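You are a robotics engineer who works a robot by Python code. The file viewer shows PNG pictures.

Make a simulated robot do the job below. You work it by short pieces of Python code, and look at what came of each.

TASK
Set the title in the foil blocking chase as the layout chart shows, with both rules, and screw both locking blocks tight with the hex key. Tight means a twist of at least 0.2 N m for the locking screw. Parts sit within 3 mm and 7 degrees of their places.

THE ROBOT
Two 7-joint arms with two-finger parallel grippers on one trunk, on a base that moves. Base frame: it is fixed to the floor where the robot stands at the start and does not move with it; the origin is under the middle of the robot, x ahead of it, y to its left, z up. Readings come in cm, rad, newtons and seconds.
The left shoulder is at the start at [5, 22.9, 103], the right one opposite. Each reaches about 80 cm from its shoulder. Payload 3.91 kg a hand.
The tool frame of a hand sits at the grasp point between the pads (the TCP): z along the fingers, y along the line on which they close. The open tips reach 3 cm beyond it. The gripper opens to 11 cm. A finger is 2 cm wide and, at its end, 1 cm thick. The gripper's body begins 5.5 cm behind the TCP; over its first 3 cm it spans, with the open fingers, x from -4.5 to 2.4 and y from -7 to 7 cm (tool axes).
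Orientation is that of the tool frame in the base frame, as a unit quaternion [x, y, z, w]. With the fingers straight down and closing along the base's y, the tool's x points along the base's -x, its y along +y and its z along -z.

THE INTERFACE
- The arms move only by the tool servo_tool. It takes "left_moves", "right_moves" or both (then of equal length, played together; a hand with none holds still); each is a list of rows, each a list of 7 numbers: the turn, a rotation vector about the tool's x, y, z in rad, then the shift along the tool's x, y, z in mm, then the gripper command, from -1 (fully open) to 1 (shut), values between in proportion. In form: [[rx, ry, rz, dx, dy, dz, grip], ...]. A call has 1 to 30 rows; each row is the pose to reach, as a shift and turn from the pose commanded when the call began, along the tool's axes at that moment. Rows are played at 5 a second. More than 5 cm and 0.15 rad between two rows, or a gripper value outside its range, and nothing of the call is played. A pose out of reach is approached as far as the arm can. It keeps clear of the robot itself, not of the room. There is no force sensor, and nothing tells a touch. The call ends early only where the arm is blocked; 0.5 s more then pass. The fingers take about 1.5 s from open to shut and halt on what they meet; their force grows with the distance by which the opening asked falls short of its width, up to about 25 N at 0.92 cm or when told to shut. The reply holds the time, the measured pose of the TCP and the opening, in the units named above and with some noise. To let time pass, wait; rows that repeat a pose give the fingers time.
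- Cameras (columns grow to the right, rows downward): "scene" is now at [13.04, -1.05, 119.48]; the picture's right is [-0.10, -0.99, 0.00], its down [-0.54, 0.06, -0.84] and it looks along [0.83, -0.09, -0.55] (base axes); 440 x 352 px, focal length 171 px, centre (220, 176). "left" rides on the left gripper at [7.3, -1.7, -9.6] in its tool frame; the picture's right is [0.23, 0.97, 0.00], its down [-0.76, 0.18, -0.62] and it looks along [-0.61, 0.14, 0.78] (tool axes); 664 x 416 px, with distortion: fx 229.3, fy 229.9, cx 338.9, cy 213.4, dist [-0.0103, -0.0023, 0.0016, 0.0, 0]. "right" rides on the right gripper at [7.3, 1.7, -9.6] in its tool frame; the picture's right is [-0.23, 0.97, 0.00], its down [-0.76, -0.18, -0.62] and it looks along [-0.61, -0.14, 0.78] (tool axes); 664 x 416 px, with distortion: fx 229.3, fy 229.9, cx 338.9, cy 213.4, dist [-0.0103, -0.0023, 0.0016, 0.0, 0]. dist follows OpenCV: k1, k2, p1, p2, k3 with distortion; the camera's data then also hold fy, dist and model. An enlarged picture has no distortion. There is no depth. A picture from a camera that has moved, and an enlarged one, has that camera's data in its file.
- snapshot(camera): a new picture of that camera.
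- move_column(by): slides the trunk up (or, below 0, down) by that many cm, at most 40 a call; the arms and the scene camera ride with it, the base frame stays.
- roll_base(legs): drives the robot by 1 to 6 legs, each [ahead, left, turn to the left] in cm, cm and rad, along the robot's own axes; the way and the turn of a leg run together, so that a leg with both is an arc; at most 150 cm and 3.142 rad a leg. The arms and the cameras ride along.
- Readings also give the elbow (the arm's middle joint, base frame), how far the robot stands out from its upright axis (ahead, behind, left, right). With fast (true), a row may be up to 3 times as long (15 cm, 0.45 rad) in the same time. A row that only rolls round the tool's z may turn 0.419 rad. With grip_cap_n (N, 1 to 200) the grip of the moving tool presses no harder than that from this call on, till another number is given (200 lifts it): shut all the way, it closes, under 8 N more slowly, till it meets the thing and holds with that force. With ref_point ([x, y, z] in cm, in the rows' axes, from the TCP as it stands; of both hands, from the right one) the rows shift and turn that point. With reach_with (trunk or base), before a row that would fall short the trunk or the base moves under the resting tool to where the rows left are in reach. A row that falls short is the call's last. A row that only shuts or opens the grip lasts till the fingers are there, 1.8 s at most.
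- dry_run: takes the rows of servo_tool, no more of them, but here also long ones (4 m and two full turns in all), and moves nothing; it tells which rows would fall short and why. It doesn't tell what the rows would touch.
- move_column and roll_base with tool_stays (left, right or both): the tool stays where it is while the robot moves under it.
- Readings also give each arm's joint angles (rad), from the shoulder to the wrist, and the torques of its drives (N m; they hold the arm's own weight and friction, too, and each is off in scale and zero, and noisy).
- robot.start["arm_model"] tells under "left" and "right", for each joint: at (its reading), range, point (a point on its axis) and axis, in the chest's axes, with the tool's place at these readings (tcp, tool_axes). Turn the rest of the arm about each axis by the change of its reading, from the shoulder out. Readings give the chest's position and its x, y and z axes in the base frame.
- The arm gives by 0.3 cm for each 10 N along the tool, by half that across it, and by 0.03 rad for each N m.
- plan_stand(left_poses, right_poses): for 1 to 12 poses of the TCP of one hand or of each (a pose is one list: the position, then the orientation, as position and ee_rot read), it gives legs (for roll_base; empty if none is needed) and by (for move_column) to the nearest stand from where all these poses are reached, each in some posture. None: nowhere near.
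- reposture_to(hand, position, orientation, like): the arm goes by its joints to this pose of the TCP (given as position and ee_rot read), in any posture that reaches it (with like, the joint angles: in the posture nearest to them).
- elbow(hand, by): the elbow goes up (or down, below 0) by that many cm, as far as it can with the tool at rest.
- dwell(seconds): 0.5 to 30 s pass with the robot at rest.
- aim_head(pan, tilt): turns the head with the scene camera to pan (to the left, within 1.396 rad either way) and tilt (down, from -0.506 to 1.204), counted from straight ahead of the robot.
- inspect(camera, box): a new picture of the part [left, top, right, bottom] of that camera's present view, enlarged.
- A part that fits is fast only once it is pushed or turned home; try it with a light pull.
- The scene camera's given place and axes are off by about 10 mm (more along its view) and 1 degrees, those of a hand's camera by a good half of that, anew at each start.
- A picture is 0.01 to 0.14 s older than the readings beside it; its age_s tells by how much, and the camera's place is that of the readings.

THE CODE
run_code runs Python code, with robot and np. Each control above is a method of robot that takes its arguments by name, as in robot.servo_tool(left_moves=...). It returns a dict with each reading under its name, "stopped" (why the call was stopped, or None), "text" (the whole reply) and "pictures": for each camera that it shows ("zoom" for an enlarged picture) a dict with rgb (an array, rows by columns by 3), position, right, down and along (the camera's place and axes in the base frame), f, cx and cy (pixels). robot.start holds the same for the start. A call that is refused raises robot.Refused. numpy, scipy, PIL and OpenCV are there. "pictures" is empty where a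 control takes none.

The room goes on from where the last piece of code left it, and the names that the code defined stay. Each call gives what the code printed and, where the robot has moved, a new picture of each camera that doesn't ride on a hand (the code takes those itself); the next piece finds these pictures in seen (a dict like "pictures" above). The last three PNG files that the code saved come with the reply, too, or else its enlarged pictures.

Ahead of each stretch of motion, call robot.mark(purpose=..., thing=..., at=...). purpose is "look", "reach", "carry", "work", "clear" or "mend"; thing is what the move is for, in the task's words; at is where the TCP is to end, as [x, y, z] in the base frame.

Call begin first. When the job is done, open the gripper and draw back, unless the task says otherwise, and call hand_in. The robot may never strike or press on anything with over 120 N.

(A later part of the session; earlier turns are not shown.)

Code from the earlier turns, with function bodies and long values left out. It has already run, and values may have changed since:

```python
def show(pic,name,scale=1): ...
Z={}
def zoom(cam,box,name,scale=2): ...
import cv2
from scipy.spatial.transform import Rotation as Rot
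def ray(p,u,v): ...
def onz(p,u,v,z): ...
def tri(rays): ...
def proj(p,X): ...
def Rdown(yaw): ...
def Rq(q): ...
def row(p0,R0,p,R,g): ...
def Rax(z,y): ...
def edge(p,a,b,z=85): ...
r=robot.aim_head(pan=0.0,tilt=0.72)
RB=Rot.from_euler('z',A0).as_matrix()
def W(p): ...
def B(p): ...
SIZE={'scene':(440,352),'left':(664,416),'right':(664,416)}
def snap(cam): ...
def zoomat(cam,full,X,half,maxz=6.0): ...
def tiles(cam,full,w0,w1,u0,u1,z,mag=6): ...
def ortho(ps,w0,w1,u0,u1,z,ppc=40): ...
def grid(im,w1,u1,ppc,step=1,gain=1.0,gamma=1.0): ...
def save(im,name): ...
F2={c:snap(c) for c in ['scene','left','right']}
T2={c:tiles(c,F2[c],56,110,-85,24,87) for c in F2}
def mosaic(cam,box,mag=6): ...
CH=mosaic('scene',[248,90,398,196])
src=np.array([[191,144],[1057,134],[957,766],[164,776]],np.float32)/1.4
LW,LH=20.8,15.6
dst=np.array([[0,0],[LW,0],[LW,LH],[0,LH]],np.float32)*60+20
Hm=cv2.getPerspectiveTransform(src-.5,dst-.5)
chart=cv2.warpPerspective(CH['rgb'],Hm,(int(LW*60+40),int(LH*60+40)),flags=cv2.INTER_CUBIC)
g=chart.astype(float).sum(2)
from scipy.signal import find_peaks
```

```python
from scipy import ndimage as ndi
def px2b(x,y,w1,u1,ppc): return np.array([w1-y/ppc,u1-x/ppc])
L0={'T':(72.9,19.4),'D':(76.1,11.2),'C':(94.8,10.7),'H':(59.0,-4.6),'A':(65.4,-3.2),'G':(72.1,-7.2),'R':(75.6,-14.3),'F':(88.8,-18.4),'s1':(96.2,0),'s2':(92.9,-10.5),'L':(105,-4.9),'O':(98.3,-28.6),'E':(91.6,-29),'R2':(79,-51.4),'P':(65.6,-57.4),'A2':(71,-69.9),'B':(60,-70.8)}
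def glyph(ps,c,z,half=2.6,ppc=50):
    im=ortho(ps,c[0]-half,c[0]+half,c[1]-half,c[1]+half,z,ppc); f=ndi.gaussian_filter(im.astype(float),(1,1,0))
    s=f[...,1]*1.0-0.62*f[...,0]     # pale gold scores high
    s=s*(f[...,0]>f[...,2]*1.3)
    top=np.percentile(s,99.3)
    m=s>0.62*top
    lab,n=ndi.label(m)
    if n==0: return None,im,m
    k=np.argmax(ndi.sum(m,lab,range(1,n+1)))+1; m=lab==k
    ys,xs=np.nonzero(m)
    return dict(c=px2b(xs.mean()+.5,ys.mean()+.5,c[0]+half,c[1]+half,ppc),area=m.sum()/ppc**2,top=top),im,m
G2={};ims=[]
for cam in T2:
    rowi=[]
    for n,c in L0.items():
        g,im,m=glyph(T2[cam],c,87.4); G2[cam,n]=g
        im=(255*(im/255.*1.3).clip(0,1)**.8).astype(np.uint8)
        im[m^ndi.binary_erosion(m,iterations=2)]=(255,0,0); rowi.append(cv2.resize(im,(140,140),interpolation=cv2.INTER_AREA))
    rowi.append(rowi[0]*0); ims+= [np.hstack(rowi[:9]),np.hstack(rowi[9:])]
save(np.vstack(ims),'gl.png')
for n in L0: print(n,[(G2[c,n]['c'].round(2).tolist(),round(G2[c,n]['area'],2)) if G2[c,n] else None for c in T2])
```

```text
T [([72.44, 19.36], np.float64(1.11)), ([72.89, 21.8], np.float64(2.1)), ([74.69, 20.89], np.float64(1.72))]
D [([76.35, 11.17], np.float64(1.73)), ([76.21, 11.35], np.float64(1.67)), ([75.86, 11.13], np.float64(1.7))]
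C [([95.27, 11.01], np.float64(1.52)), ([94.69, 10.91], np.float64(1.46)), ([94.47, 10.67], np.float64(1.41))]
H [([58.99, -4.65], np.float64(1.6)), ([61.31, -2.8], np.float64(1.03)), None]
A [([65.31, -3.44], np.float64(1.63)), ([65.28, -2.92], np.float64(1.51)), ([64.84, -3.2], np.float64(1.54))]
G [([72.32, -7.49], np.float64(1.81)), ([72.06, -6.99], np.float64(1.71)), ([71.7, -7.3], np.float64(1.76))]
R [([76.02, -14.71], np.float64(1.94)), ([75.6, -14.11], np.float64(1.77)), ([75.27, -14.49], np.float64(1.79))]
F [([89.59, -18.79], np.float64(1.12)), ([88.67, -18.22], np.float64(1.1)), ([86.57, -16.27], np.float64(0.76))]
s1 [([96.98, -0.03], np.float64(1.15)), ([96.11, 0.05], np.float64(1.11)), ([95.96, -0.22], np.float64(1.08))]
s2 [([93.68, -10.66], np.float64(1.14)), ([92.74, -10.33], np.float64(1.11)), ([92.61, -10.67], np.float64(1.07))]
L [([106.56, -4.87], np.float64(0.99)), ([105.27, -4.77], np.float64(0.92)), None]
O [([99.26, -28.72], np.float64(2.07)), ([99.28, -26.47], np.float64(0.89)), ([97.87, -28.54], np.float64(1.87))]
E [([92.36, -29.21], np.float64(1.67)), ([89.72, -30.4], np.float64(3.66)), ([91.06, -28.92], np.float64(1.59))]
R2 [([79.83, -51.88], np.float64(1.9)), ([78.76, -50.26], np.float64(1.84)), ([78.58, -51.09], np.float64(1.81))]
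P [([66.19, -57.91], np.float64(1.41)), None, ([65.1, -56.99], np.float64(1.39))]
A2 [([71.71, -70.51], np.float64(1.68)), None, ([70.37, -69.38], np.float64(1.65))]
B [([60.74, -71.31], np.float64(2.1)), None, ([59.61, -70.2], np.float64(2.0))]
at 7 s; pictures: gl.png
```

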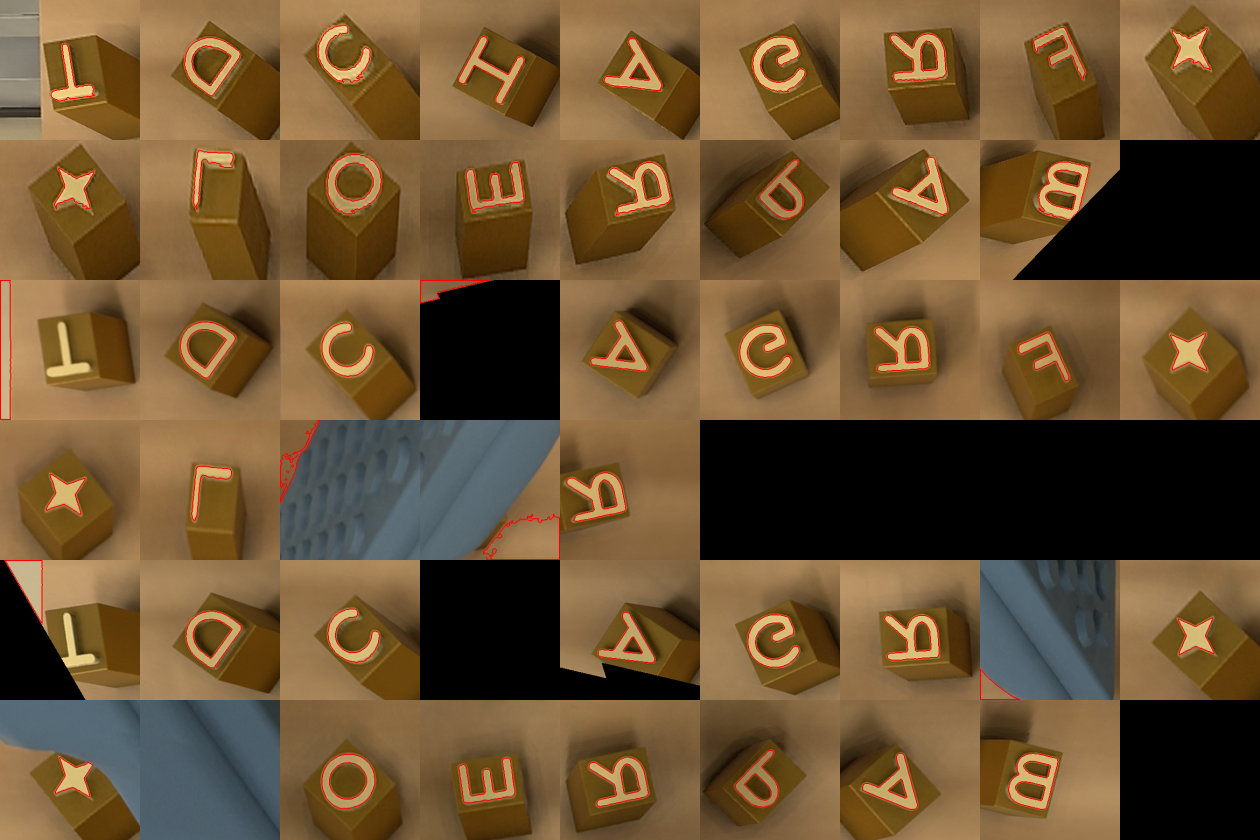

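```python
from scipy.optimize import least_squares
from scipy.sparse import lil_matrix
CAL={c:np.zeros(6) for c in ['scene','left','right']}
def Rc(p):
    M=np.stack([p['right'],p['down'],p['along']],1); U,_,Vt=np.linalg.svd(M); return U@Vt
def fix(p,cal=None,dv=None):
    if isinstance(p,list): return [fix(q,cal,dv) for q in p]
    c=CAL[p['cam']] if cal is None else cal; R=Rc(p); q=dict(p)
    pos=np.array(p['position'])+R@c[:3]; R=R@Rot.from_rotvec(c[3:]).as_matrix()
    if dv is not None: pos=pos+dv[:3]; R=Rot.from_rotvec(dv[3:]).as_matrix()@R
    q['position']=pos; q['right'],q['down'],q['along']=R.T; return q
def nrm(p,Xb):
    X=(W(np.atleast_2d(Xb))-p['position'])@Rc(p); return X[:,:2]/X[:,2:]
VIEWS={}; POBS=[]; LOBS=[]
def addview(name,p,cam=None,sig=(0.04,0.0015)):
    VIEWS[name]=dict(cam=cam or p['cam'],position=np.array(p['position']),right=p['right'],down=p['down'],along=p['along'],sig=sig)
# chase model: a along depth (w), b to the left (u); top plane
DIM=dict(ao=7.8,aso=7.02,asi=6.36,aco=3.8,aci=1.2,bo=10.4,bi=9.4,bs=-6.35)
CHS=np.array([69.7,-34.4,87.3,0.0])
def chase2b(ab,C=None,dz=0):
    C=CHS if C is None else C; ab=np.atleast_2d(ab); c,s=np.cos(C[3]),np.sin(C[3])
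    return np.stack([C[0]+c*ab[:,0]-s*ab[:,1],C[1]+s*ab[:,0]+c*ab[:,1],np.full(len(ab),C[2]+dz)],1)
def b2chase(X,C=None):
    C=CHS if C is None else C; X=np.atleast_2d(X); c,s=np.cos(C[3]),np.sin(C[3]); d=X-C[:3]
    return np.stack([c*d[:,0]+s*d[:,1],-s*d[:,0]+c*d[:,1],d[:,2]],1)
for c in F2: addview('2'+c,F2[c])
good={'scene':'D H A G R s1 s2 L O E R2 P A2 B F C','left':'D C A G R F s1 s2 L R2','right':'D C G R s1 s2 O E R2 P A2 B'}
for c in good:
    for n in good[c].split():
        POBS.append(('2'+c,n,nrm(F2[c],[*G2[c,n]['c'],87.4])[0],0.0010 if c=='scene' else 0.0006))
man={'scene':[((174,227),('ao',1,'bo',1)),((1018,215),('ao',1,'bo',-1)),((181,862),('ao',-1,'bo',1)),((1022,850),('ao',-1,'bo',-1))],
'left':[((142,253),('ao',1,'bo',1)),((962,253),('ao',1,'bo',-1))],
'right':[((161,264),('ao',1,'bo',1)),((992,261),('ao',1,'bo',-1)),((162,888),('ao',-1,'bo',1)),((993,886),('ao',-1,'bo',-1))]}
for c in man:
    for (x,y),(a,sa,b,sb) in man[c]:
        n=nrm(F2[c],[*px2b(x,y,84,-20,40),87.3])
        LOBS.append(('2'+c,a,sa,n,0.001,'man'));LOBS.append(('2'+c,b,sb,n,0.001,'man'))
for nm,cam in [('zl','left'),('zr','right'),('left','scene')]: Z[nm]['cam']=cam
addview('0left',Z['zl'],sig=(0.15,0.002));addview('0right',Z['zr'],sig=(0.15,0.002))
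for v,p,ns in [('0left',Z['zl'],['A','H']),('0right',Z['zr'],['A','H','G'])]:
    for n in ns:
        g,im,m=glyph(p,L0[n],87.4,2.4); print(v,n,g)
        POBS.append((v,n,nrm(p,[*g['c'],87.4])[0],0.001))
PTS={n:np.array([*L0[n],87.4]) for n in L0}; DV={}; ZG=87.4
def solve(verbose=True,maxn=40):
    global CHS,ZG
    cams=list(CAL); vn=list(VIEWS); pn=sorted({o[1] for o in POBS}); dn=list(DIM)
    x0=np.concatenate([np.concatenate([CAL[c] for c in cams]),CHS,[DIM[k] for k in dn],[ZG],np.concatenate([PTS[n] for n in pn]),np.concatenate([DV.get(v,np.zeros(6)) for v in vn])])
    o1=18;o2=o1+4;o3=o2+len(dn);o4=o3+1;o5=o4+3*len(pn)
    RV={v:Rc(VIEWS[v]) for v in vn}
    def unpack(x):
        return {c:x[6*i:6*i+6] for i,c in enumerate(cams)},x[o1:o2],dict(zip(dn,x[o2:o3])),x[o3],{n:x[o4+3*i:o4+3*i+3] for i,n in enumerate(pn)},{v:x[o5+6*i:o5+6*i+6] for i,v in enumerate(vn)}
    def res(x,split=False):
        cal,C,D,zg,P,dv=unpack(x); out=[];pose={};tags=[]
        Rm={c:Rot.from_rotvec(cal[c][3:]).as_matrix() for c in cams}
        Rd=Rot.from_rotvec(np.array([dv[v][3:] for v in vn])).as_matrix()
        for i,v in enumerate(vn):
            V=VIEWS[v];c=V['cam']; pose[v]=(RB.T@(V['position']+RV[v]@cal[c][:3]+dv[v][:3]),RB.T@Rd[i]@RV[v]@Rm[c])
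            out.append(np.r_[dv[v][:3]/V['sig'][0],dv[v][3:]/V['sig'][1]]);tags.append(('view',v))
        for c in cams:
            s=(1.0,0.017) if c=='scene' else (0.5,0.01); out.append(np.r_[cal[c][:3]/s[0],cal[c][3:]/s[1]]);tags.append(('cal',c))
        for v,n,xy,s in POBS:
            o,R=pose[v];X=(P[n]-o)@R;out.append((X[:2]/X[2]-xy)/s);tags.append(('p',v,n))
        for n in pn:
            if n in L0: out.append([(P[n][2]-zg)/0.01]);tags.append(('z',n))
        for v,k,sg,xy,s,_ in LOBS:
            o,R=pose[v];d=np.c_[xy,np.ones(len(xy))]@R.T;t=(C[2]-o[2])/d[:,2];X=b2chase(o+d*t[:,None],C)
            out.append((X[:,0 if k[0]=='a' else 1]-sg*D[k])/(s*t));tags.append(('l',v,k,sg))
        out.append([(D[k]-DIM0[k])/0.3 for k in dn]);tags.append(('dim',))
        if 'extra' in globals():
            out.append(extra(cal,C,D,zg,P));tags.append(('extra',))
        if split: return out,tags
        return np.concatenate(out)
    s=least_squares(res,x0,loss='soft_l1',f_scale=2.0,x_scale='jac',max_nfev=maxn)
    cal,C,D,zg,P,dv=unpack(s.x); CAL.update(cal);CHS=C;DIM.update(D);ZG=zg;PTS.update(P);DV.update(dv)
    sd=np.sqrt(np.diag(np.linalg.pinv(s.jac.T@s.jac)))
    if verbose:
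        for i,c in enumerate(cams): print(c,CAL[c][:3].round(3),CAL[c][3:].round(4),'sd',sd[6*i:6*i+3].round(2),sd[6*i+3:6*i+6].round(4))
        print('chase',CHS.round(4),sd[o1:o2].round(3),'zg',round(ZG,3),{k:round(float(v),3) for k,v in DIM.items()},'cost',round(s.cost,1),'n',len(s.fun))
    return res(s.x,True)
DIM0=dict(DIM)
out,tags=solve()
print([(t,np.round(o,1).tolist()) for o,t in zip(out,tags) if np.abs(o).max()>1.5])
```

```text
0left A {'c': array([64.63395135, -3.16429486]), 'area': np.float64(1.8748), 'top': np.float64(37.787064455097315)}
0left H {'c': array([58.43724304, -4.26636238]), 'area': np.float64(1.7396), 'top': np.float64(37.33862452870487)}
0right A {'c': array([64.66863384, -3.41153914]), 'area': np.float64(1.8036), 'top': np.float64(40.68009899865509)}
0right H {'c': array([58.4352392 , -4.55261031]), 'area': np.float64(1.7224), 'top': np.float64(39.342340089153616)}
0right G {'c': array([71.54286354, -7.53761711]), 'area': np.float64(1.964), 'top': np.float64(38.22942548091593)}
scene [-0.429  0.352  0.277] [-0.0069 -0.0045  0.0053] sd [0.35 0.36 0.38] [0.0026 0.0035 0.0028]
left [ 0.02  -0.037 -0.53 ] [-0.0007  0.0051 -0.0071] sd [0.33 0.34 0.37] [0.0041 0.0032 0.0033]
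right [0.044 0.016 0.323] [-0.0005  0.0091 -0.003 ] sd [0.35 0.35 0.38] [0.0029 0.003  0.0032]
chase [ 6.98764e+01 -3.41037e+01  8.72710e+01  1.00000e-02] [0.38  0.359 0.401 0.004] zg 87.381 {'ao': 7.78, 'aso': 7.02, 'asi': 6.36, 'aco': 3.8, 'aci': 1.2, 'bo': 10.352, 'bi': 9.4, 'bs': -6.35} cost 4.4 n 178
[]
at 7 s; pictures: none, as the robot has not moved
```

```python
def zbox(cam,c,mag=6):
    Wd,H=SIZE[cam];tw,th=int(Wd/mag)+1,int(H/mag)+1
    l=int(np.clip(c[0]-tw/2,0,Wd-tw));t=int(np.clip(c[1]-th/2,0,H-th))
    p=robot.inspect(camera=cam,box=[l,t,l+tw,t+th])['pictures']['zoom'];p['cam']=cam;return p
def bright(im,g=1.4,gam=.75): return (255*(im/255.*g).clip(0,1)**gam).astype(np.uint8)
RD=r  # latest readings
def tool(h,rd=None):
    rd=rd or RD; return np.array(rd[h+'_position']),Rq(rd[h+'_ee_rot'])
def drawlines(p,segs,col=(0,255,0),im=None,n=12):
    im=bright(p['rgb']).copy() if im is None else im
    for a,b in segs:
        uv=proj(p,np.linspace(a,b,n))-.5
        cv2.polylines(im,[np.round(uv*16).astype(np.int32)],False,col,1,cv2.LINE_AA,4)
    return im
def fingersegs(h,rd=None):
    rd=rd or RD;p,R=tool(h,rd);o=rd[h+'_gripper_width']/2;S=[]
    for s in(-1,1):
        c=[(-1,s*o,3),(1,s*o,3),(1,s*(o+1),3),(-1,s*(o+1),3)]
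        for i in range(4):
            S.append((c[i],c[(i+1)%4]));S.append((c[i],(c[i][0],c[i][1],0)))
    return [(p+R@np.array(a),p+R@np.array(b)) for a,b in S]
FP={}
rows=[]
for h in ['left','right']:
    p,R=tool(h);ims=[]
    for s in(-1,1):
        c=proj(F2[h],p+R@np.array([0,s*5.8,1.2]))[0]; z=zbox(h,c,5);FP[h,s]=z; ims.append(drawlines(z,fingersegs(h))[:410,:660])
    rows.append(np.hstack(ims))
save(np.vstack(rows),'f.png')
a=zbox('scene',(140,62),3.2);b=zbox('scene',(50,62),3.2)
save(np.hstack([bright(b['rgb']),bright(a['rgb'])]).repeat(1,0),'f2.png')
```

```text
at 7 s; pictures: f.png, f2.png
```

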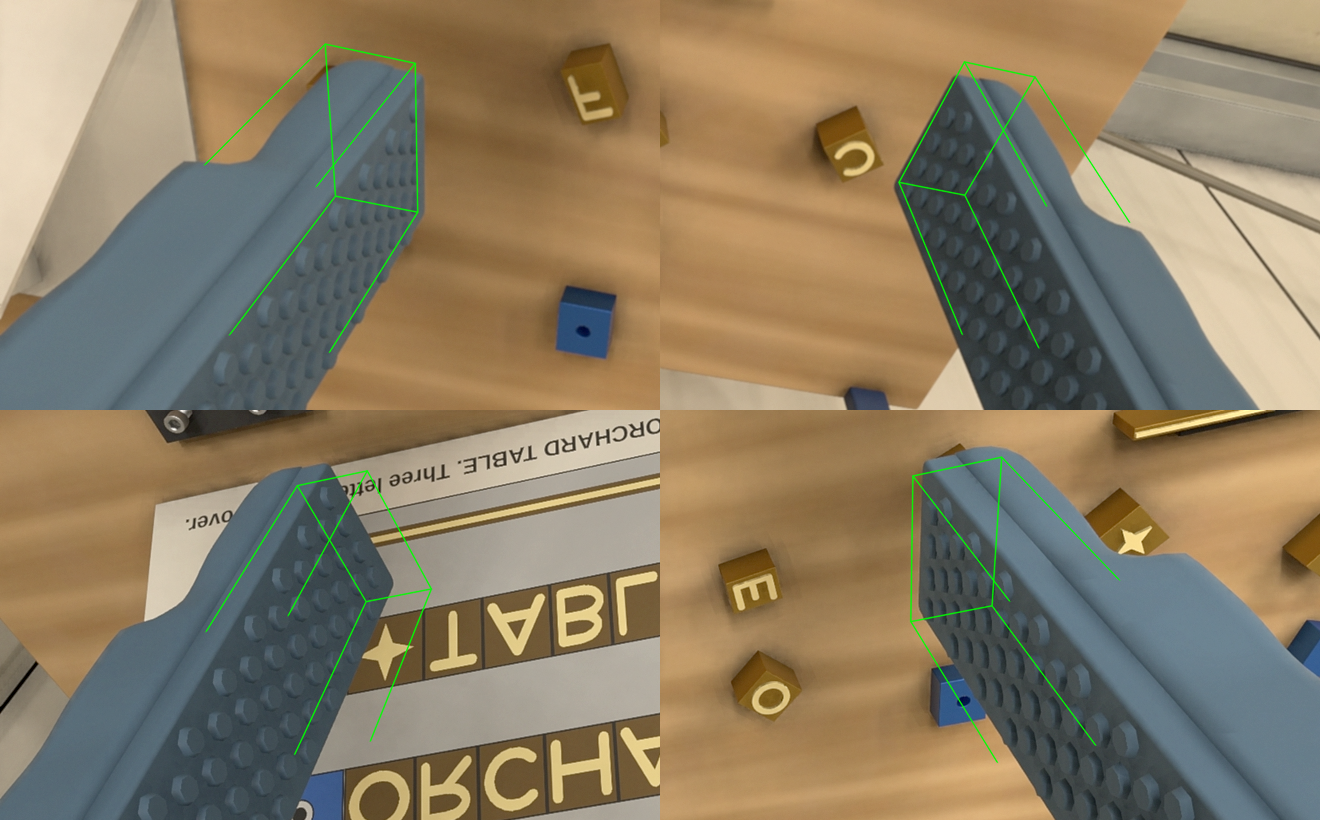

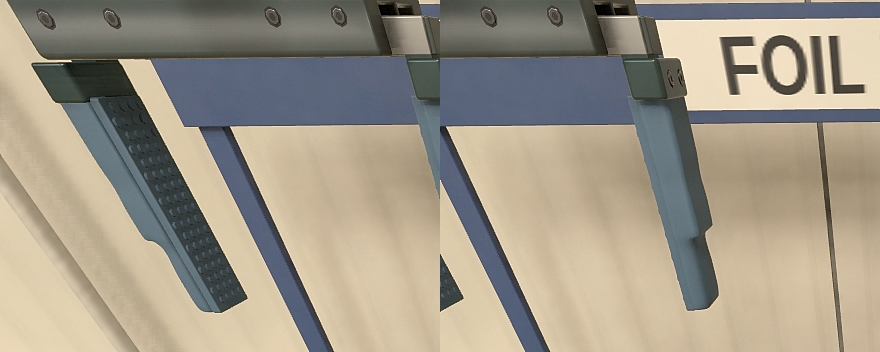

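```python
for h in ['left','right']:
    for rd,p in [(robot.start,Z['h'+h]),(RD,F2[h])]:
        t,R=tool(h,rd); print(h,rd[h+'_position'],rd[h+'_ee_rot'],(R.T@(p['position']-t)).round(3),(R.T@Rc(p)).T.round(4).tolist())
AM=robot.start['arm_model']
def fk(h,q,chest=None):
    m=AM[h];R=np.eye(3);t=np.zeros(3);el=None
    for i in range(7):
        a=np.array(m['axis'][i]);a=a/np.linalg.norm(a);pt=np.array(m['point'][i])
        if i==3: el=R@pt+t
        Ri=Rot.from_rotvec(a*(q[i]-m['at'][i])).as_matrix()
        t=t+R@(pt-Ri@pt);R=R@Ri
    p=R@np.array(m['tcp'])+t;Rt=R@np.array(m['tool_axes']).T
    if chest is not None: cp,cR=chest;return cp+cR@p,cR@Rt,cp+cR@el
    return p,Rt,el
def chest(rd=None):
    rd=rd or RD;return np.array(rd['chest position']),np.array(rd['chest axes']).T
for h in ['left','right']: print(fk(h,RD[h+'_joint angles'],chest()))
print(F2['left'].keys(), robot.snapshot(camera='left')['taken'])
```

```text
left [38.41, 16.0, 112.04] [-0.001, 1.0, 0.0, 0.0] [ 7.293 -1.585 -9.66 ] [[0.225, 0.9744, 0.0015], [-0.7601, 0.1765, -0.6254], [-0.6097, 0.1396, 0.7803]]
left [74.67, -1.07, 122.09] [-0.058, 0.998, 0.0, 0.001] [ 7.124 -1.594 -9.574] [[0.2281, 0.9736, -0.0015], [-0.7616, 0.1775, -0.6233], [-0.6066, 0.1434, 0.782]]
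right [32.88, -12.37, 118.36] [0.001, 1.0, 0.001, 0.0] [ 7.293  1.465 -9.567] [[-0.2252, 0.9743, 0.0017], [-0.7621, -0.175, -0.6234], [-0.6071, -0.1417, 0.7819]]
right [72.64, -30.07, 128.34] [-0.059, 0.998, 0.0, 0.0] [ 7.353  1.597 -9.61 ] [[-0.2282, 0.9736, 0.0004], [-0.7615, -0.1782, -0.6232], [-0.6067, -0.1425, 0.7821]]
(array([ 74.82335282,  -1.02734063, 122.15329162]), array([[-9.93080790e-01, -1.17262416e-01,  4.24021412e-03],
       [-1.17264333e-01,  9.93087058e-01, -3.51105356e-04],
       [-4.17024742e-03, -8.43725209e-04, -9.99993448e-01]]), array([ 60.19507216,  21.38780957, 127.35021016]))
(array([ 72.71390122, -30.10306391, 128.36228714]), array([[-9.93127078e-01, -1.16910853e-01,  1.55073200e-03],
       [-1.16911874e-01,  9.93128023e-01, -5.72062589e-04],
       [-1.47325636e-03, -7.49460831e-04, -9.99998659e-01]]), array([ 66.17520991, -55.85284621, 133.31337467]))
dict_keys(['position', 'right', 'down', 'along', 'f', 'cx', 'cy', 'fy', 'dist', 'model', 'age_s', 'rgb', 'cam'])
at 7 s; pictures: none, as the robot has not moved
```

```python
def mount(h):
    s=1 if h=='left' else -1
    M=np.array([[0.2269*s,0.9739,0],[-0.7610,0.1773*s,-0.6241],[-0.6078,0.1416*s,0.7814]]).T
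    U,_,Vt=np.linalg.svd(M); return np.array([7.3,-1.7*s,-9.6]),U@Vt
def camtool(h,cal=None):
    t,R=mount(h);c=CAL[h] if cal is None else cal
    return t+R@c[:3],R@Rot.from_rotvec(c[3:]).as_matrix()
def nxy(p,u,v): return np.array([(u-p['cx'])/p['f'],(v-p['cy'])/p.get('fy',p['f'])])
TOBS=[]  # (hand, point in tool frame, normalised xy, sigma)
for h,s,near,far in [('left',-1,(424,72),(424,219)),('left',1,(295,73),(233,187)),('right',-1,(329,52),(394,173)),('right',1,(264,49),(259,201))]:
    TOBS.append((h,np.array([1.0,s*5.5,3.0]),nxy(FP[h,s],*near),0.004));TOBS.append((h,np.array([-1.0,s*5.5,3.0]),nxy(FP[h,s],*far),0.004))
def extra(cal,C,D,zg,P):
    out=[]
    ct={h:camtool(h,cal[h]) for h in('left','right')}
    for h,X,xy,s in TOBS:
        t,R=ct[h];Y=(X-t)@R;out+=list((Y[:2]/Y[2]-xy)/s)
    return np.array(out)
for v in VIEWS: VIEWS[v]['sig']=(0.1,0.002) if v[0]=='2' else (0.15,0.002)
out,tags=solve(); print(out[-1].round(1))
# glyph templates from the chart
cells={'D':(1.10,3.28,5.31),'R':(3.28,5.36,5.31),'A':(5.36,7.78,5.31),'H':(7.78,10.02,5.31),'C':(10.02,12.25,5.31),'O':(14.36,16.75,5.31),'s':(1.10,3.84,10.32),'E':(3.84,5.71,10.32),'L':(5.71,7.62,10.32),'B':(7.62,9.61,10.32),'T':(11.94,14.06,10.32)}
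WID={'D':2.18,'R':2.10,'A':2.37,'H':2.24,'C':2.22,'O':2.38,'s':2.71,'E':1.88,'L':1.9,'B':2.0,'T':2.11}
TPL={}
for k,(a,b,y) in cells.items():
    cx=(a+b)/2*60+20;cy=y*60+20
    g=cv2.getRectSubPix(chart[...,1].astype(np.float32),(181,181),(cx-.5,cy-.5))
    yy,xx=np.mgrid[-90:91,-90:91]/60.
    ins=(abs(xx)<(b-a)/2-.06)&(abs(yy)<1.15)
    lo,hi=np.percentile(g[ins],20),np.percentile(g[ins],92)
    TPL[k]=(np.clip((g-lo)/(hi-lo),0,1)*ins).astype(np.float32)
from scipy.optimize import minimize
def fitglyph(ps,n,c,psi=None,z=None,half=2.3,ppc=60,rng=0.5):
    z=ZG if z is None else z;k=n[0]
    im=ortho(ps,c[0]-half,c[0]+half,c[1]-half,c[1]+half,z,ppc);f=ndi.gaussian_filter(im.astype(np.float32),(1.5,1.5,0))
    s=(f[...,1]-0.62*f[...,0])*(f[...,0]>1.3*f[...,2]);T=ndi.gaussian_filter(TPL[k],1.5)
    yy,xx=np.mgrid[-90:91,-90:91]/60.;ins=(abs(xx)<WID[k]/2-.03)&(abs(yy)<1.2)
    t=T[ins]-T[ins].mean();t/=np.linalg.norm(t);a=-yy[ins];b=-xx[ins]
    def sc(x,st=1):
        cs,sn=np.cos(x[2]),np.sin(x[2]);w=x[0]+cs*a[::st]-sn*b[::st];u=x[1]+sn*a[::st]+cs*b[::st]
        v=ndi.map_coordinates(s,[(half-w)*ppc-.5,(half-u)*ppc-.5],order=1,mode='nearest');v=v-v.mean();tt=t[::st]
        return -(v@tt)/(np.linalg.norm(v)*np.linalg.norm(tt)+1e-9)
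    ang=np.arange(0,2*np.pi,0.1) if psi is None else psi+np.array([-.1,0,.1])
    gr=np.arange(-rng,rng+.01,.125)
    best=min(([dw,du,p] for p in ang for dw in gr for du in gr),key=lambda x:sc(x,23))
    o=minimize(sc,best,method='Nelder-Mead',options=dict(initial_simplex=np.array(best)+np.vstack([np.zeros(3),np.eye(3)*.05]),xatol=1e-3,fatol=1e-5))
    return np.array([c[0]+o.x[0],c[1]+o.x[1],(o.x[2]+np.pi)%(2*np.pi)-np.pi]),-o.fun
T2f={c:fix(T2[c],dv=DV['2'+c]) for c in T2}
LP={}
for n in 'D R A H C R2 O s1 E L B A2 T s2'.split():
    res=[]
    for c in T2:
        if n in good[c].split() or (n=='T' and c!='right'):
            x,q=fitglyph(T2f[c],n,PTS[n][:2] if n!='T' else (72.8,19.4),psi=res[0][1][2] if res else None);res.append((c,x,q))
    LP[n]=np.mean([x for c,x,q in res],0); print(n,[(c[0],x[:2].round(2).tolist(),round(np.degrees(x[2]),1),round(q,2)) for c,x,q in res])
```

```text
scene [-0.359  0.433  0.63 ] [-0.007  -0.0043  0.0061] sd [0.15 0.15 0.14] [0.0029 0.0033 0.0027]
left [ 0.025  0.052 -0.107] [-0.0001  0.0055 -0.0056] sd [0.06 0.07 0.07] [0.004  0.003  0.0026]
right [-0.061 -0.006  0.693] [-0.0002  0.0094 -0.002 ] sd [0.05 0.05 0.07] [0.003  0.0027 0.0026]
chase [ 7.01281e+01 -3.41826e+01  8.68679e+01  9.10000e-03] [0.141 0.109 0.174 0.003] zg 86.981 {'ao': 7.798, 'aso': 7.02, 'asi': 6.36, 'aco': 3.8, 'aci': 1.2, 'bo': 10.376, 'bi': 9.4, 'bs': -6.35} cost 6.8 n 194
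[ 0.1  0.2  0.3 -0.2  0.3 -0.2 -0.3  0.6 -0.4 -0.5  0.6  0.4 -0.3 -0.3
 -0.2  0.2]
D [('s', [76.16, 11.68], np.float64(-35.4), np.float64(0.95)), ('l', [76.14, 11.67], np.float64(-34.9), np.float64(0.98)), ('r', [76.14, 11.67], np.float64(-35.2), np.float64(0.96))]
R [('s', [75.74, -14.08], np.float64(-85.5), np.float64(0.95)), ('l', [75.74, -14.08], np.float64(-85.4), np.float64(0.99)), ('r', [75.74, -14.09], np.float64(-85.8), np.float64(0.99))]
A [('s', [65.06, -3.04], np.float64(-123.1), np.float64(0.98)), ('l', [65.05, -3.04], np.float64(-122.8), np.float64(0.99))]
H [('s', [58.85, -4.14], np.float64(-28.6), np.float64(0.98))]
C [('s', [94.89, 11.25], np.float64(-135.5), np.float64(0.91)), ('l', [94.87, 11.23], np.float64(-135.4), np.float64(0.95)), ('r', [94.88, 11.24], np.float64(-135.3), np.float64(0.95))]
R2 [('s', [79.22, -50.66], np.float64(-77.5), np.float64(0.95)), ('l', [79.21, -50.66], np.float64(-77.1), np.float64(0.95)), ('r', [79.21, -50.64], np.float64(-77.4), np.float64(0.98))]
O [('s', [98.34, -28.08], np.float64(57.4), np.float64(0.92)), ('r', [98.33, -28.09], np.float64(48.6), np.float64(0.97))]
s1 [('s', [96.34, 0.29], np.float64(-43.4), np.float64(0.94)), ('l', [96.31, 0.28], np.float64(-42.9), np.float64(0.97)), ('r', [96.32, 0.29], np.float64(-43.0), np.float64(0.96))]
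E [('s', [91.67, -28.51], np.float64(-81.4), np.float64(0.94)), ('r', [91.65, -28.51], np.float64(-81.0), np.float64(0.98))]
L [('s', [105.21, -4.7], np.float64(174.9), np.float64(0.89)), ('l', [105.19, -4.7], np.float64(174.8), np.float64(0.95))]
B [('s', [60.43, -69.78], np.float64(-14.2), np.float64(0.93)), ('r', [60.42, -69.78], np.float64(-13.7), np.float64(0.98))]
A2 [('s', [71.01, -69.04], np.float64(-138.2), np.float64(0.94)), ('r', [71.0, -69.04], np.float64(-138.0), np.float64(0.98))]
T [('s', [72.73, 19.89], np.float64(-171.5), np.float64(0.9)), ('l', [72.74, 19.88], np.float64(-171.3), np.float64(0.97))]
s2 [('s', [92.99, -10.22], np.float64(-141.9), np.float64(0.95)), ('l', [92.97, -10.22], np.float64(-141.5), np.float64(0.98)), ('r', [92.98, -10.22], np.float64(-141.8), np.float64(0.95))]
at 7 s; pictures: none, as the robot has not moved
```

```python
def boxpts(x):
    w,u,psi,la,lb,zt,zb=x;c,s=np.cos(psi),np.sin(psi)
    P=[[w+c*a*la/2-s*b*lb/2,u+s*a*la/2+c*b*lb/2,z] for z in(zt,zb) for a,b in[(1,1),(1,-1),(-1,-1),(-1,1)]]
    return np.array(P)
def boxedges(x,campos):
    P=boxpts(x);E=[(i,(i+1)%4) for i in range(4)];cb=B(campos);ctr=P.mean(0);vis=[]
    for i in range(4):
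        m=(P[i]+P[(i+1)%4])/2;n=m-ctr;n[2]=0;v=cb-m
        vis.append(n@v/np.linalg.norm(n)/np.linalg.norm(v)>0.06)
    for i in range(4):
        if vis[i]: E.append((4+i,4+(i+1)%4))
        if vis[i] or vis[i-1]: E.append((i,i+4))
    return E
def pick_tile(ps,X):
    if isinstance(ps,dict): return ps
    best=None
    for p in ps:
        uv=proj(p,X);h,w_=p['rgb'].shape[:2];m=min(uv[:,0].min(),uv[:,1].min(),w_-uv[:,0].max(),h-uv[:,1].max())
        if best is None or m>best[0]: best=(m,p)
    return best[1]
def edgesearch(p,A,Bp,rad,ns=8,lo=.15,hi=.85):
    """3D segment (base frame) -> list of (t, pixel point, normal, strength)"""
    if '_f' not in p: p['_f']=ndi.gaussian_filter(np.sqrt(p['rgb'].astype(np.float32)+4),(1,1,0))
    f=p['_f'];h,w_=f.shape[:2];out=[]
    ts=np.linspace(lo,hi,ns);uv=proj(p,A+(Bp-A)*ts[:,None]);e=proj(p,np.array([A,Bp]));d=e[1]-e[0];Ln=np.linalg.norm(d)
    if Ln<6: return out
    d/=Ln;n=np.array([-d[1],d[0]]);ss=np.arange(-rad-1,rad+1.01,.5);al=np.linspace(-1,1,5)*min(6,Ln*(hi-lo)/ns/2+1)
    for t,c in zip(ts,uv):
        Q=c+ss[:,None,None]*n+al[None,:,None]*d-.5
        if Q[...,0].min()<1 or Q[...,1].min()<1 or Q[...,0].max()>w_-2 or Q[...,1].max()>h-2: continue
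        v=np.stack([ndi.map_coordinates(f[...,k],[Q[...,1],Q[...,0]],order=1).mean(1) for k in range(3)],1)
        g=np.linalg.norm(v[2:]-v[:-2],axis=1);s=ss[1:-1];gw=g*np.exp(-.5*(s/(rad*.9))**2);i=np.argmax(gw)
        while 0<i<len(g)-1 and max(g[i-1],g[i+1])>g[i]: i+=1 if g[i+1]>g[i-1] else -1
        if i==0 or i==len(g)-1 or g[i]<0.12: continue
        o=.5*(g[i-1]-g[i+1])/(g[i-1]-2*g[i]+g[i+1]-1e-9)
        out.append((t,c+(s[i]+.5*o)*n,n,g[i]))
    return out
def fitbox(pics,x0,free=(0,1,2,3,4,5,6),rads=(0.22,0.12,0.07),prior=None,edges=None):
    x=np.array(x0,float);free=list(free)
    for rad in rads:
        obs=[];P=W(boxpts(x))
        for ps in pics:
            pos=(ps if isinstance(ps,dict) else ps[0])['position']
            for i,j in (edges or boxedges(x,pos)):
                p=pick_tile(ps,P[[i,j]]);sc=p['f']/((P[i]-pos)@p['along'])
                for t,c,n,g in edgesearch(p,P[i],P[j],max(2.5,rad*sc)): obs.append((p,i,j,t,c,n,min(1,g/0.5)/sc))
        def res(v):
            y=x.copy();y[free]=v;P=W(boxpts(y))
            r=[(proj(p,P[i]+(P[j]-P[i])*t)[0]-c)@n*wt/0.015 for p,i,j,t,c,n,wt in obs]
            return np.r_[r,(v-np.array(x0)[free])/(0.3 if prior is None else np.array(prior)[free])]
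        s=least_squares(res,x[free],loss='cauchy');x[free]=s.x
    return x,np.median(abs(s.fun[:len(obs)]))*0.015,len(obs)
def boxsegs(x,campos=None):
    P=W(boxpts(x));E=boxedges(x,campos) if campos is not None else [(i,(i+1)%4) for i in range(4)]
    return [(P[i],P[j]) for i,j in E]
def crop(p,im,X,half=110,out=260):
    c=proj(p,X)[0];M=np.array([[out/2/half,0,out/2-c[0]*out/2/half],[0,out/2/half,out/2-c[1]*out/2/half]]);return cv2.warpAffine(im,M,(out,out))
BX={};ims=[]
init={n:[*LP[n],2.5,WID[n[0]],ZG-.1,ZG-2.5] for n in LP}
init['O'][2]=np.radians(45)
init['b1']=[102.4,1.3,np.radians(-20),2.5,3.0,ZG-1,ZG-2.5];init['b2']=[101,-17.3,np.radians(90),2.5,3.0,ZG-1,ZG-2.5]
for n in LP:
    cams=[c for c in T2 if n in good[c].split() or (n=='T' and c!='right')]
    x,e,k=fitbox([T2f[c] for c in cams],init[n]);BX[n]=x
    print(n,x[:2].round(2),round(np.degrees(x[2]),1),x[3:].round(2),round(e,3),k)
    p=pick_tile(T2f[cams[-1]],W(boxpts(x)));ims.append(crop(p,drawlines(p,boxsegs(x,p['position'])),W(boxpts(x).mean(0)),70))
ims.append(ims[0]*0)
save(np.vstack([np.hstack(ims[i:i+5]) for i in(0,5,10)]),'bx.png')
```

```text
D [76.16 11.66] -35.3 [ 2.51  2.14 86.8  84.71] 0.008 193
R [ 75.75 -14.09] -85.8 [ 2.52  2.1  86.78 84.68] 0.008 198
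A [65.08 -3.07] -122.9 [ 2.53  2.3  86.82 84.72] 0.007 128
H [58.86 -4.17] -28.8 [ 2.52  2.44 86.57 84.94] 0.002 48
C [94.9  11.21] -135.6 [ 2.55  2.17 86.77 84.71] 0.01 193
R2 [ 79.22 -50.64] -77.5 [ 2.5   2.09 86.75 84.68] 0.005 193
O [ 98.33 -28.1 ] 47.2 [ 2.5   2.39 86.79 84.7 ] 0.008 139
s1 [96.34  0.3 ] -42.8 [ 2.67  2.53 86.78 84.7 ] 0.006 199
E [ 91.61 -28.51] -80.4 [ 2.58  1.51 87.03 84.56] 0.023 127
L [105.2   -4.73] 174.5 [ 2.48  1.81 86.73 84.69] 0.008 143
B [ 60.44 -69.72] -13.9 [ 2.54  1.93 86.8  84.7 ] 0.006 137
A2 [ 71.02 -69.03] -138.0 [ 2.51  2.37 86.78 84.7 ] 0.006 140
T [72.74 19.88] -171.2 [ 2.51  2.01 86.81 84.68] 0.004 144
s2 [ 93.01 -10.25] -141.7 [ 2.69  2.51 86.78 84.7 ] 0.006 181
at 7 s; pictures: bx.png
```

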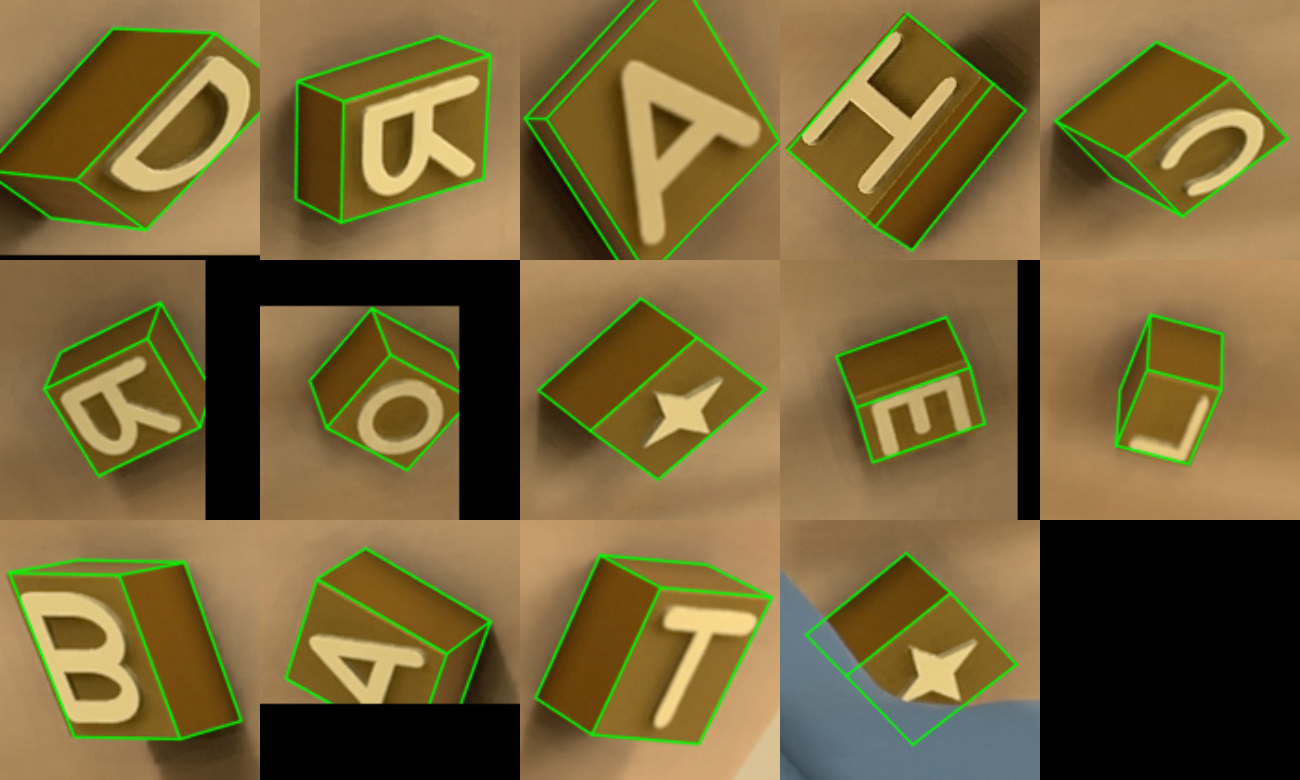

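```python
ZT=84.7
LP['s1'][2]=np.radians(47.2);LP['s2'][2]=np.radians(-51.7);LP['O'][2]=np.radians(47.2)
ims=[]
def cen(n,cams,z,c):  # blue top centroid
    for cam in cams:
        im=ortho(T2f[cam],c[0]-3,c[0]+3,c[1]-3,c[1]+3,z,40);ims.append(bright(im))
for n,c in [('b1',(102.4,1.3)),('b2',(101,-17.3))]: cen(n,['scene','left','right'],86.2,c)
save(np.vstack([np.hstack(ims[:3]),np.hstack(ims[3:])]),'bl.png')
def chase_lines():
    D=DIM;bi=D['bi'];L=[]
    # (key, sign, from, to, outward direction from the bright top)
    for s in(1,-1):
        L+=[('ao',s,-bi,bi,s),('aso',s,D['bs']+.3,bi-.3,-s),('asi',s,D['bs']+.3,bi-.3,s),('aco',s,-bi+.3,bi-.3,-s),('aci',s,-bi+.3,bi-.3,s)]
        L+=[('bo',s,-7.4,7.4,s),('bi',s,D['aci']+.35,D['aco']-.35,-s),('bi',s,-D['aco']+.35,-D['aci']-.35,-s)]
    return L
def chase_obs(ps,rad=0.2,step=0.7,mask=None):
    """ps: corrected pictures. returns list of (key,sign,bench points)"""
    ppc=60;h1,h2=9.5,12
    im=ortho(ps,CHS[0]-h1,CHS[0]+h1,CHS[1]-h2,CHS[1]+h2,CHS[2],ppc).astype(np.float32)
    g=ndi.gaussian_filter(im.mean(2),.8); sat=(im[...,0]-im[...,2])/(im.mean(2)+1); out=[]
    def smp(img,ab):
        X=chase2b(ab.reshape(-1,2));return ndi.map_coordinates(img,[(CHS[0]+h1-X[:,0])*ppc-.5,(CHS[1]+h2-X[:,1])*ppc-.5],order=1).reshape(ab.shape[:-1])
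    cb=b2chase(B((ps if isinstance(ps,dict) else ps[0])['position']))[0]
    for k,s,t0,t1,o in chase_lines():
        ax=0 if k[0]=='a' else 1;pts=[];v0=s*DIM[k]
        wall=(cb[ax]-v0)*o/cb[2]     # >0: the wall below this edge is seen
        if -0.01<wall<0.12: continue
        for t in np.linspace(t0,t1,max(3,int((t1-t0)/step))):
            ss=np.arange(-rad-.1,rad+.1,1/120);al=np.linspace(-.15,.15,9)
            ab=np.zeros((len(ss),9,2));ab[...,ax]=v0+o*ss[:,None];ab[...,1-ax]=t+al[None]
            V=smp(g,ab);v=V.mean(1);st=smp(sat,ab).mean(1)
            top=np.median(v[:10])
            if top<55 or V.min()<3 or st.max()>0.5 or st.min()<-0.05: continue
            d=(v[:-4]-v[4:]);pk,_=find_peaks(d,height=max(0.3*d.max(),0.05*top))
            if len(pk)==0: continue
            i=pk[0];oo=.5*(d[i-1]-d[i+1])/(d[i-1]-2*d[i]+d[i+1]-1e-9);e=ss[i+2]+oo/120
            if abs(e)>rad or V[i+2].std()>0.15*top: continue
            q=np.zeros(2);q[ax]=v0+o*e;q[1-ax]=t;pts.append(q)
        if len(pts)>=2:
            pts=np.array(pts);tt=pts[:,1-ax];e=pts[:,ax]
            keep=np.ones(len(pts),bool)
            if len(pts)>5:
                for _ in range(3):
                    c=np.polyfit(tt[keep],e[keep],1);r_=abs(e-np.polyval(c,tt));keep=r_<max(0.02,2.5*np.median(r_))
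            out.append((k,s,chase2b(pts[keep]),wall>0))
    return out,im
def add_chase(v,ps,rad=0.2):
    global LOBS
    pf=fix(ps,dv=DV.get(v));o,im=chase_obs(pf,rad);p0=pf if isinstance(pf,dict) else pf[0]
    LOBS[:]=[l for l in LOBS if l[0]!=v];dist=p0['position'][2]-CHS[2]
    for k,s,X,wall in o: LOBS.append((v,k,s,nrm(p0,X),(0.015 if wall else 0.01)/dist*np.sqrt(max(1,len(X)/3))+0.0002,'auto'))
    return o,im
for c in T2: o,im=add_chase('2'+c,T2[c]); print(c,[(k,s,len(X),int(w),round(float(np.mean(b2chase(X)[:,0 if k[0]=='a' else 1])*s),3)) for k,s,X,w in o])
out,tags=solve()
```

```text
scene [('aso', 1, 20, 1, 7.052), ('aco', 1, 26, 1, 3.814), ('asi', -1, 6, 1, 6.356), ('aci', -1, 26, 1, 1.188), ('bi', -1, 3, 1, 9.397), ('bi', -1, 3, 1, 9.401)]
left [('aso', 1, 16, 1, 7.044), ('aco', 1, 22, 1, 3.813), ('bo', 1, 4, 1, 10.405), ('bo', -1, 9, 0, 10.379), ('bi', -1, 3, 1, 9.379)]
right [('aso', 1, 16, 1, 7.042), ('aco', 1, 24, 1, 3.811), ('bo', 1, 13, 0, 10.376), ('bi', 1, 2, 1, 9.388), ('bi', 1, 2, 1, 9.392), ('aci', -1, 24, 1, 1.188), ('bo', -1, 18, 0, 10.391), ('bi', -1, 2, 1, 9.405), ('bi', -1, 2, 1, 9.41)]
scene [-0.359  0.458  0.631] [-0.0068 -0.0045  0.0061] sd [0.14 0.14 0.14] [0.0027 0.0033 0.0027]
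left [ 0.01   0.059 -0.107] [ 0.0004  0.0063 -0.0054] sd [0.05 0.05 0.07] [0.0031 0.0028 0.0025]
right [-0.061 -0.008  0.695] [-0.0003  0.0094 -0.0022] sd [0.05 0.05 0.07] [0.0026 0.0026 0.0026]
chase [ 7.01453e+01 -3.41769e+01  8.68339e+01  9.50000e-03] [0.193 0.106 0.165 0.003] zg 86.962 {'ao': 7.8, 'aso': 7.036, 'asi': 6.374, 'aco': 3.801, 'aci': 1.203, 'bo': 10.392, 'bi': 9.401, 'bs': -6.35} cost 9.2 n 415
at 7 s; pictures: bl.png
```

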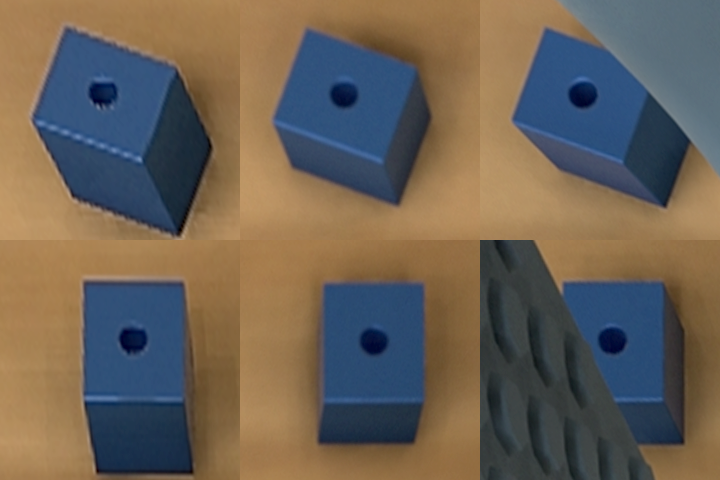

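```python
import inspect as _i
def chase_obs(ps,rad=0.2,step=0.7):
    ppc=60;h1,h2=9.5,12
    im=ortho(ps,CHS[0]-h1,CHS[0]+h1,CHS[1]-h2,CHS[1]+h2,CHS[2],ppc).astype(np.float32)
    g=ndi.gaussian_filter(im.mean(2),.8); sat=(im[...,0]-im[...,2])/(im.mean(2)+25); out=[]
    valid=ndi.binary_erosion(ndi.binary_closing(im.sum(2)>0,iterations=6),iterations=6).astype(np.float32)
    def smp(img,ab):
        X=chase2b(ab.reshape(-1,2));return ndi.map_coordinates(img,[(CHS[0]+h1-X[:,0])*ppc-.5,(CHS[1]+h2-X[:,1])*ppc-.5],order=1).reshape(ab.shape[:-1])
    cb=b2chase(B((ps if isinstance(ps,dict) else ps[0])['position']))[0]
    for k,s,t0,t1,o in chase_lines():
        ax=0 if k[0]=='a' else 1;pts=[];v0=s*DIM[k]
        wall=(cb[ax]-v0)*o/cb[2]
        if -0.01<wall<0.12: continue
        for t in np.linspace(t0,t1,max(3,int((t1-t0)/step))):
            ss=np.arange(-rad-.1,rad+.1,1/120);al=np.linspace(-.15,.15,9)
            ab=np.zeros((len(ss),9,2));ab[...,ax]=v0+o*ss[:,None];ab[...,1-ax]=t+al[None]
            V=smp(g,ab);v=V.mean(1);st=smp(sat,ab).mean(1)
            top=np.median(v[:10])
            if top<45 or smp(valid,ab).min()<.9 or st.max()>0.45 or st.min()<-0.12 or st[:10].mean()<0.02: continue
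            d=(v[:-4]-v[4:]);pk,_=find_peaks(d,height=max(0.3*d.max(),0.05*top))
            if len(pk)==0: continue
            i=pk[0];oo=.5*(d[i-1]-d[i+1])/(d[i-1]-2*d[i]+d[i+1]-1e-9);e=ss[i+2]+oo/120
            if abs(e)>rad or V[i+2].std()>0.25*top: continue
            q=np.zeros(2);q[ax]=v0+o*e;q[1-ax]=t;pts.append(q)
        if len(pts)>=2:
            pts=np.array(pts);tt=pts[:,1-ax];e=pts[:,ax];keep=np.ones(len(pts),bool)
            if len(pts)>5:
                for _ in range(3):
                    c=np.polyfit(tt[keep],e[keep],1);r_=abs(e-np.polyval(c,tt));keep=r_<max(0.02,2.5*np.median(r_))
            out.append((k,s,chase2b(pts[keep]),wall>0))
    return out,im
def rep(o): return [(k,s,len(X),int(w),round(float(np.mean(b2chase(X)[:,0 if k[0]=='a' else 1])*s),3)) for k,s,X,w in o]
for c in T2: o,im=add_chase('2'+c,T2[c]); print(c,rep(o))
out,tags=solve()
T2f={c:fix(T2[c],dv=DV['2'+c]) for c in T2}
for n,x0,cams in [('b1',[103.1,1.7,np.radians(-19),2.5,3.0,86.2,84.7],['scene','left','right']),('b2',[101.45,-17.65,np.radians(90),2.5,3.0,86.2,84.7],['scene','left'])]:
    x,e,k=fitbox([T2f[c] for c in cams],x0);BX[n]=x;print(n,x[:2].round(2),round(np.degrees(x[2]),1),x[3:].round(2),round(e,3),k)
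ims=[grid(ortho(T2f[c],79,89,-13,6,86.95,60),89,6,60,1,1.3,.8) for c in ['left','right']]
save(np.vstack(ims),'ru.png')
ims=[grid(ortho(T2f[c],64,76,-45,-39,CHS[2]-1.0,70),76,-39,70,1,2.2,.7) for c in T2f]
save(np.hstack(ims),'ho.png')
```

```text
scene [('ao', 1, 26, 0, 7.774), ('aso', 1, 21, 1, 7.041), ('asi', 1, 21, 0, 6.334), ('aco', 1, 26, 1, 3.801), ('aci', 1, 26, 0, 1.156), ('bo', 1, 21, 0, 10.396), ('ao', -1, 24, 1, 7.832), ('aso', -1, 21, 0, 7.078), ('asi', -1, 21, 1, 6.378), ('aco', -1, 26, 0, 3.847), ('aci', -1, 26, 1, 1.203), ('bo', -1, 21, 0, 10.386), ('bi', -1, 3, 1, 9.4), ('bi', -1, 3, 1, 9.403)]
left [('ao', 1, 26, 0, 7.793), ('aso', 1, 21, 1, 7.034), ('asi', 1, 21, 0, 6.355), ('aco', 1, 26, 1, 3.802), ('aci', 1, 26, 0, 1.18), ('bo', 1, 16, 1, 10.443), ('bi', 1, 3, 0, 9.384), ('bi', 1, 3, 0, 9.381), ('bo', -1, 10, 0, 10.395), ('bi', -1, 3, 1, 9.394)]
right [('ao', 1, 26, 0, 7.785), ('aso', 1, 21, 1, 7.034), ('asi', 1, 21, 0, 6.341), ('aco', 1, 26, 1, 3.801), ('aci', 1, 26, 0, 1.169), ('bo', 1, 21, 0, 10.388), ('bi', 1, 3, 1, 9.402), ('bi', 1, 3, 1, 9.403), ('aso', -1, 20, 0, 7.062), ('aco', -1, 26, 0, 3.831), ('aci', -1, 26, 1, 1.201), ('bo', -1, 21, 0, 10.39), ('bi', -1, 3, 1, 9.405), ('bi', -1, 3, 1, 9.407)]
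scene [-0.371  0.428  0.645] [-0.0072 -0.0035  0.006 ] sd [0.14 0.14 0.14] [0.0023 0.0031 0.0027]
left [ 0.033  0.045 -0.101] [-0.0004  0.0049 -0.0058] sd [0.05 0.05 0.07] [0.0028 0.0026 0.0025]
right [-0.046 -0.008  0.687] [-0.0005  0.0085 -0.0023] sd [0.05 0.05 0.07] [0.0024 0.0025 0.0025]
chase [ 7.01438e+01 -3.42185e+01  8.68212e+01  8.50000e-03] [0.114 0.098 0.163 0.003] zg 86.964 {'ao': 7.806, 'aso': 7.054, 'asi': 6.362, 'aco': 3.82, 'aci': 1.186, 'bo': 10.402, 'bi': 9.402, 'bs': -6.35} cost 52.4 n 861
b1 [103.02   1.63] -20.1 [ 2.5   2.95 86.21 84.67] 0.007 202
b2 [101.46 -17.69] 90.1 [ 2.51  3.   86.18 84.69] 0.009 135
at 7 s; pictures: ru.png, ho.png
```

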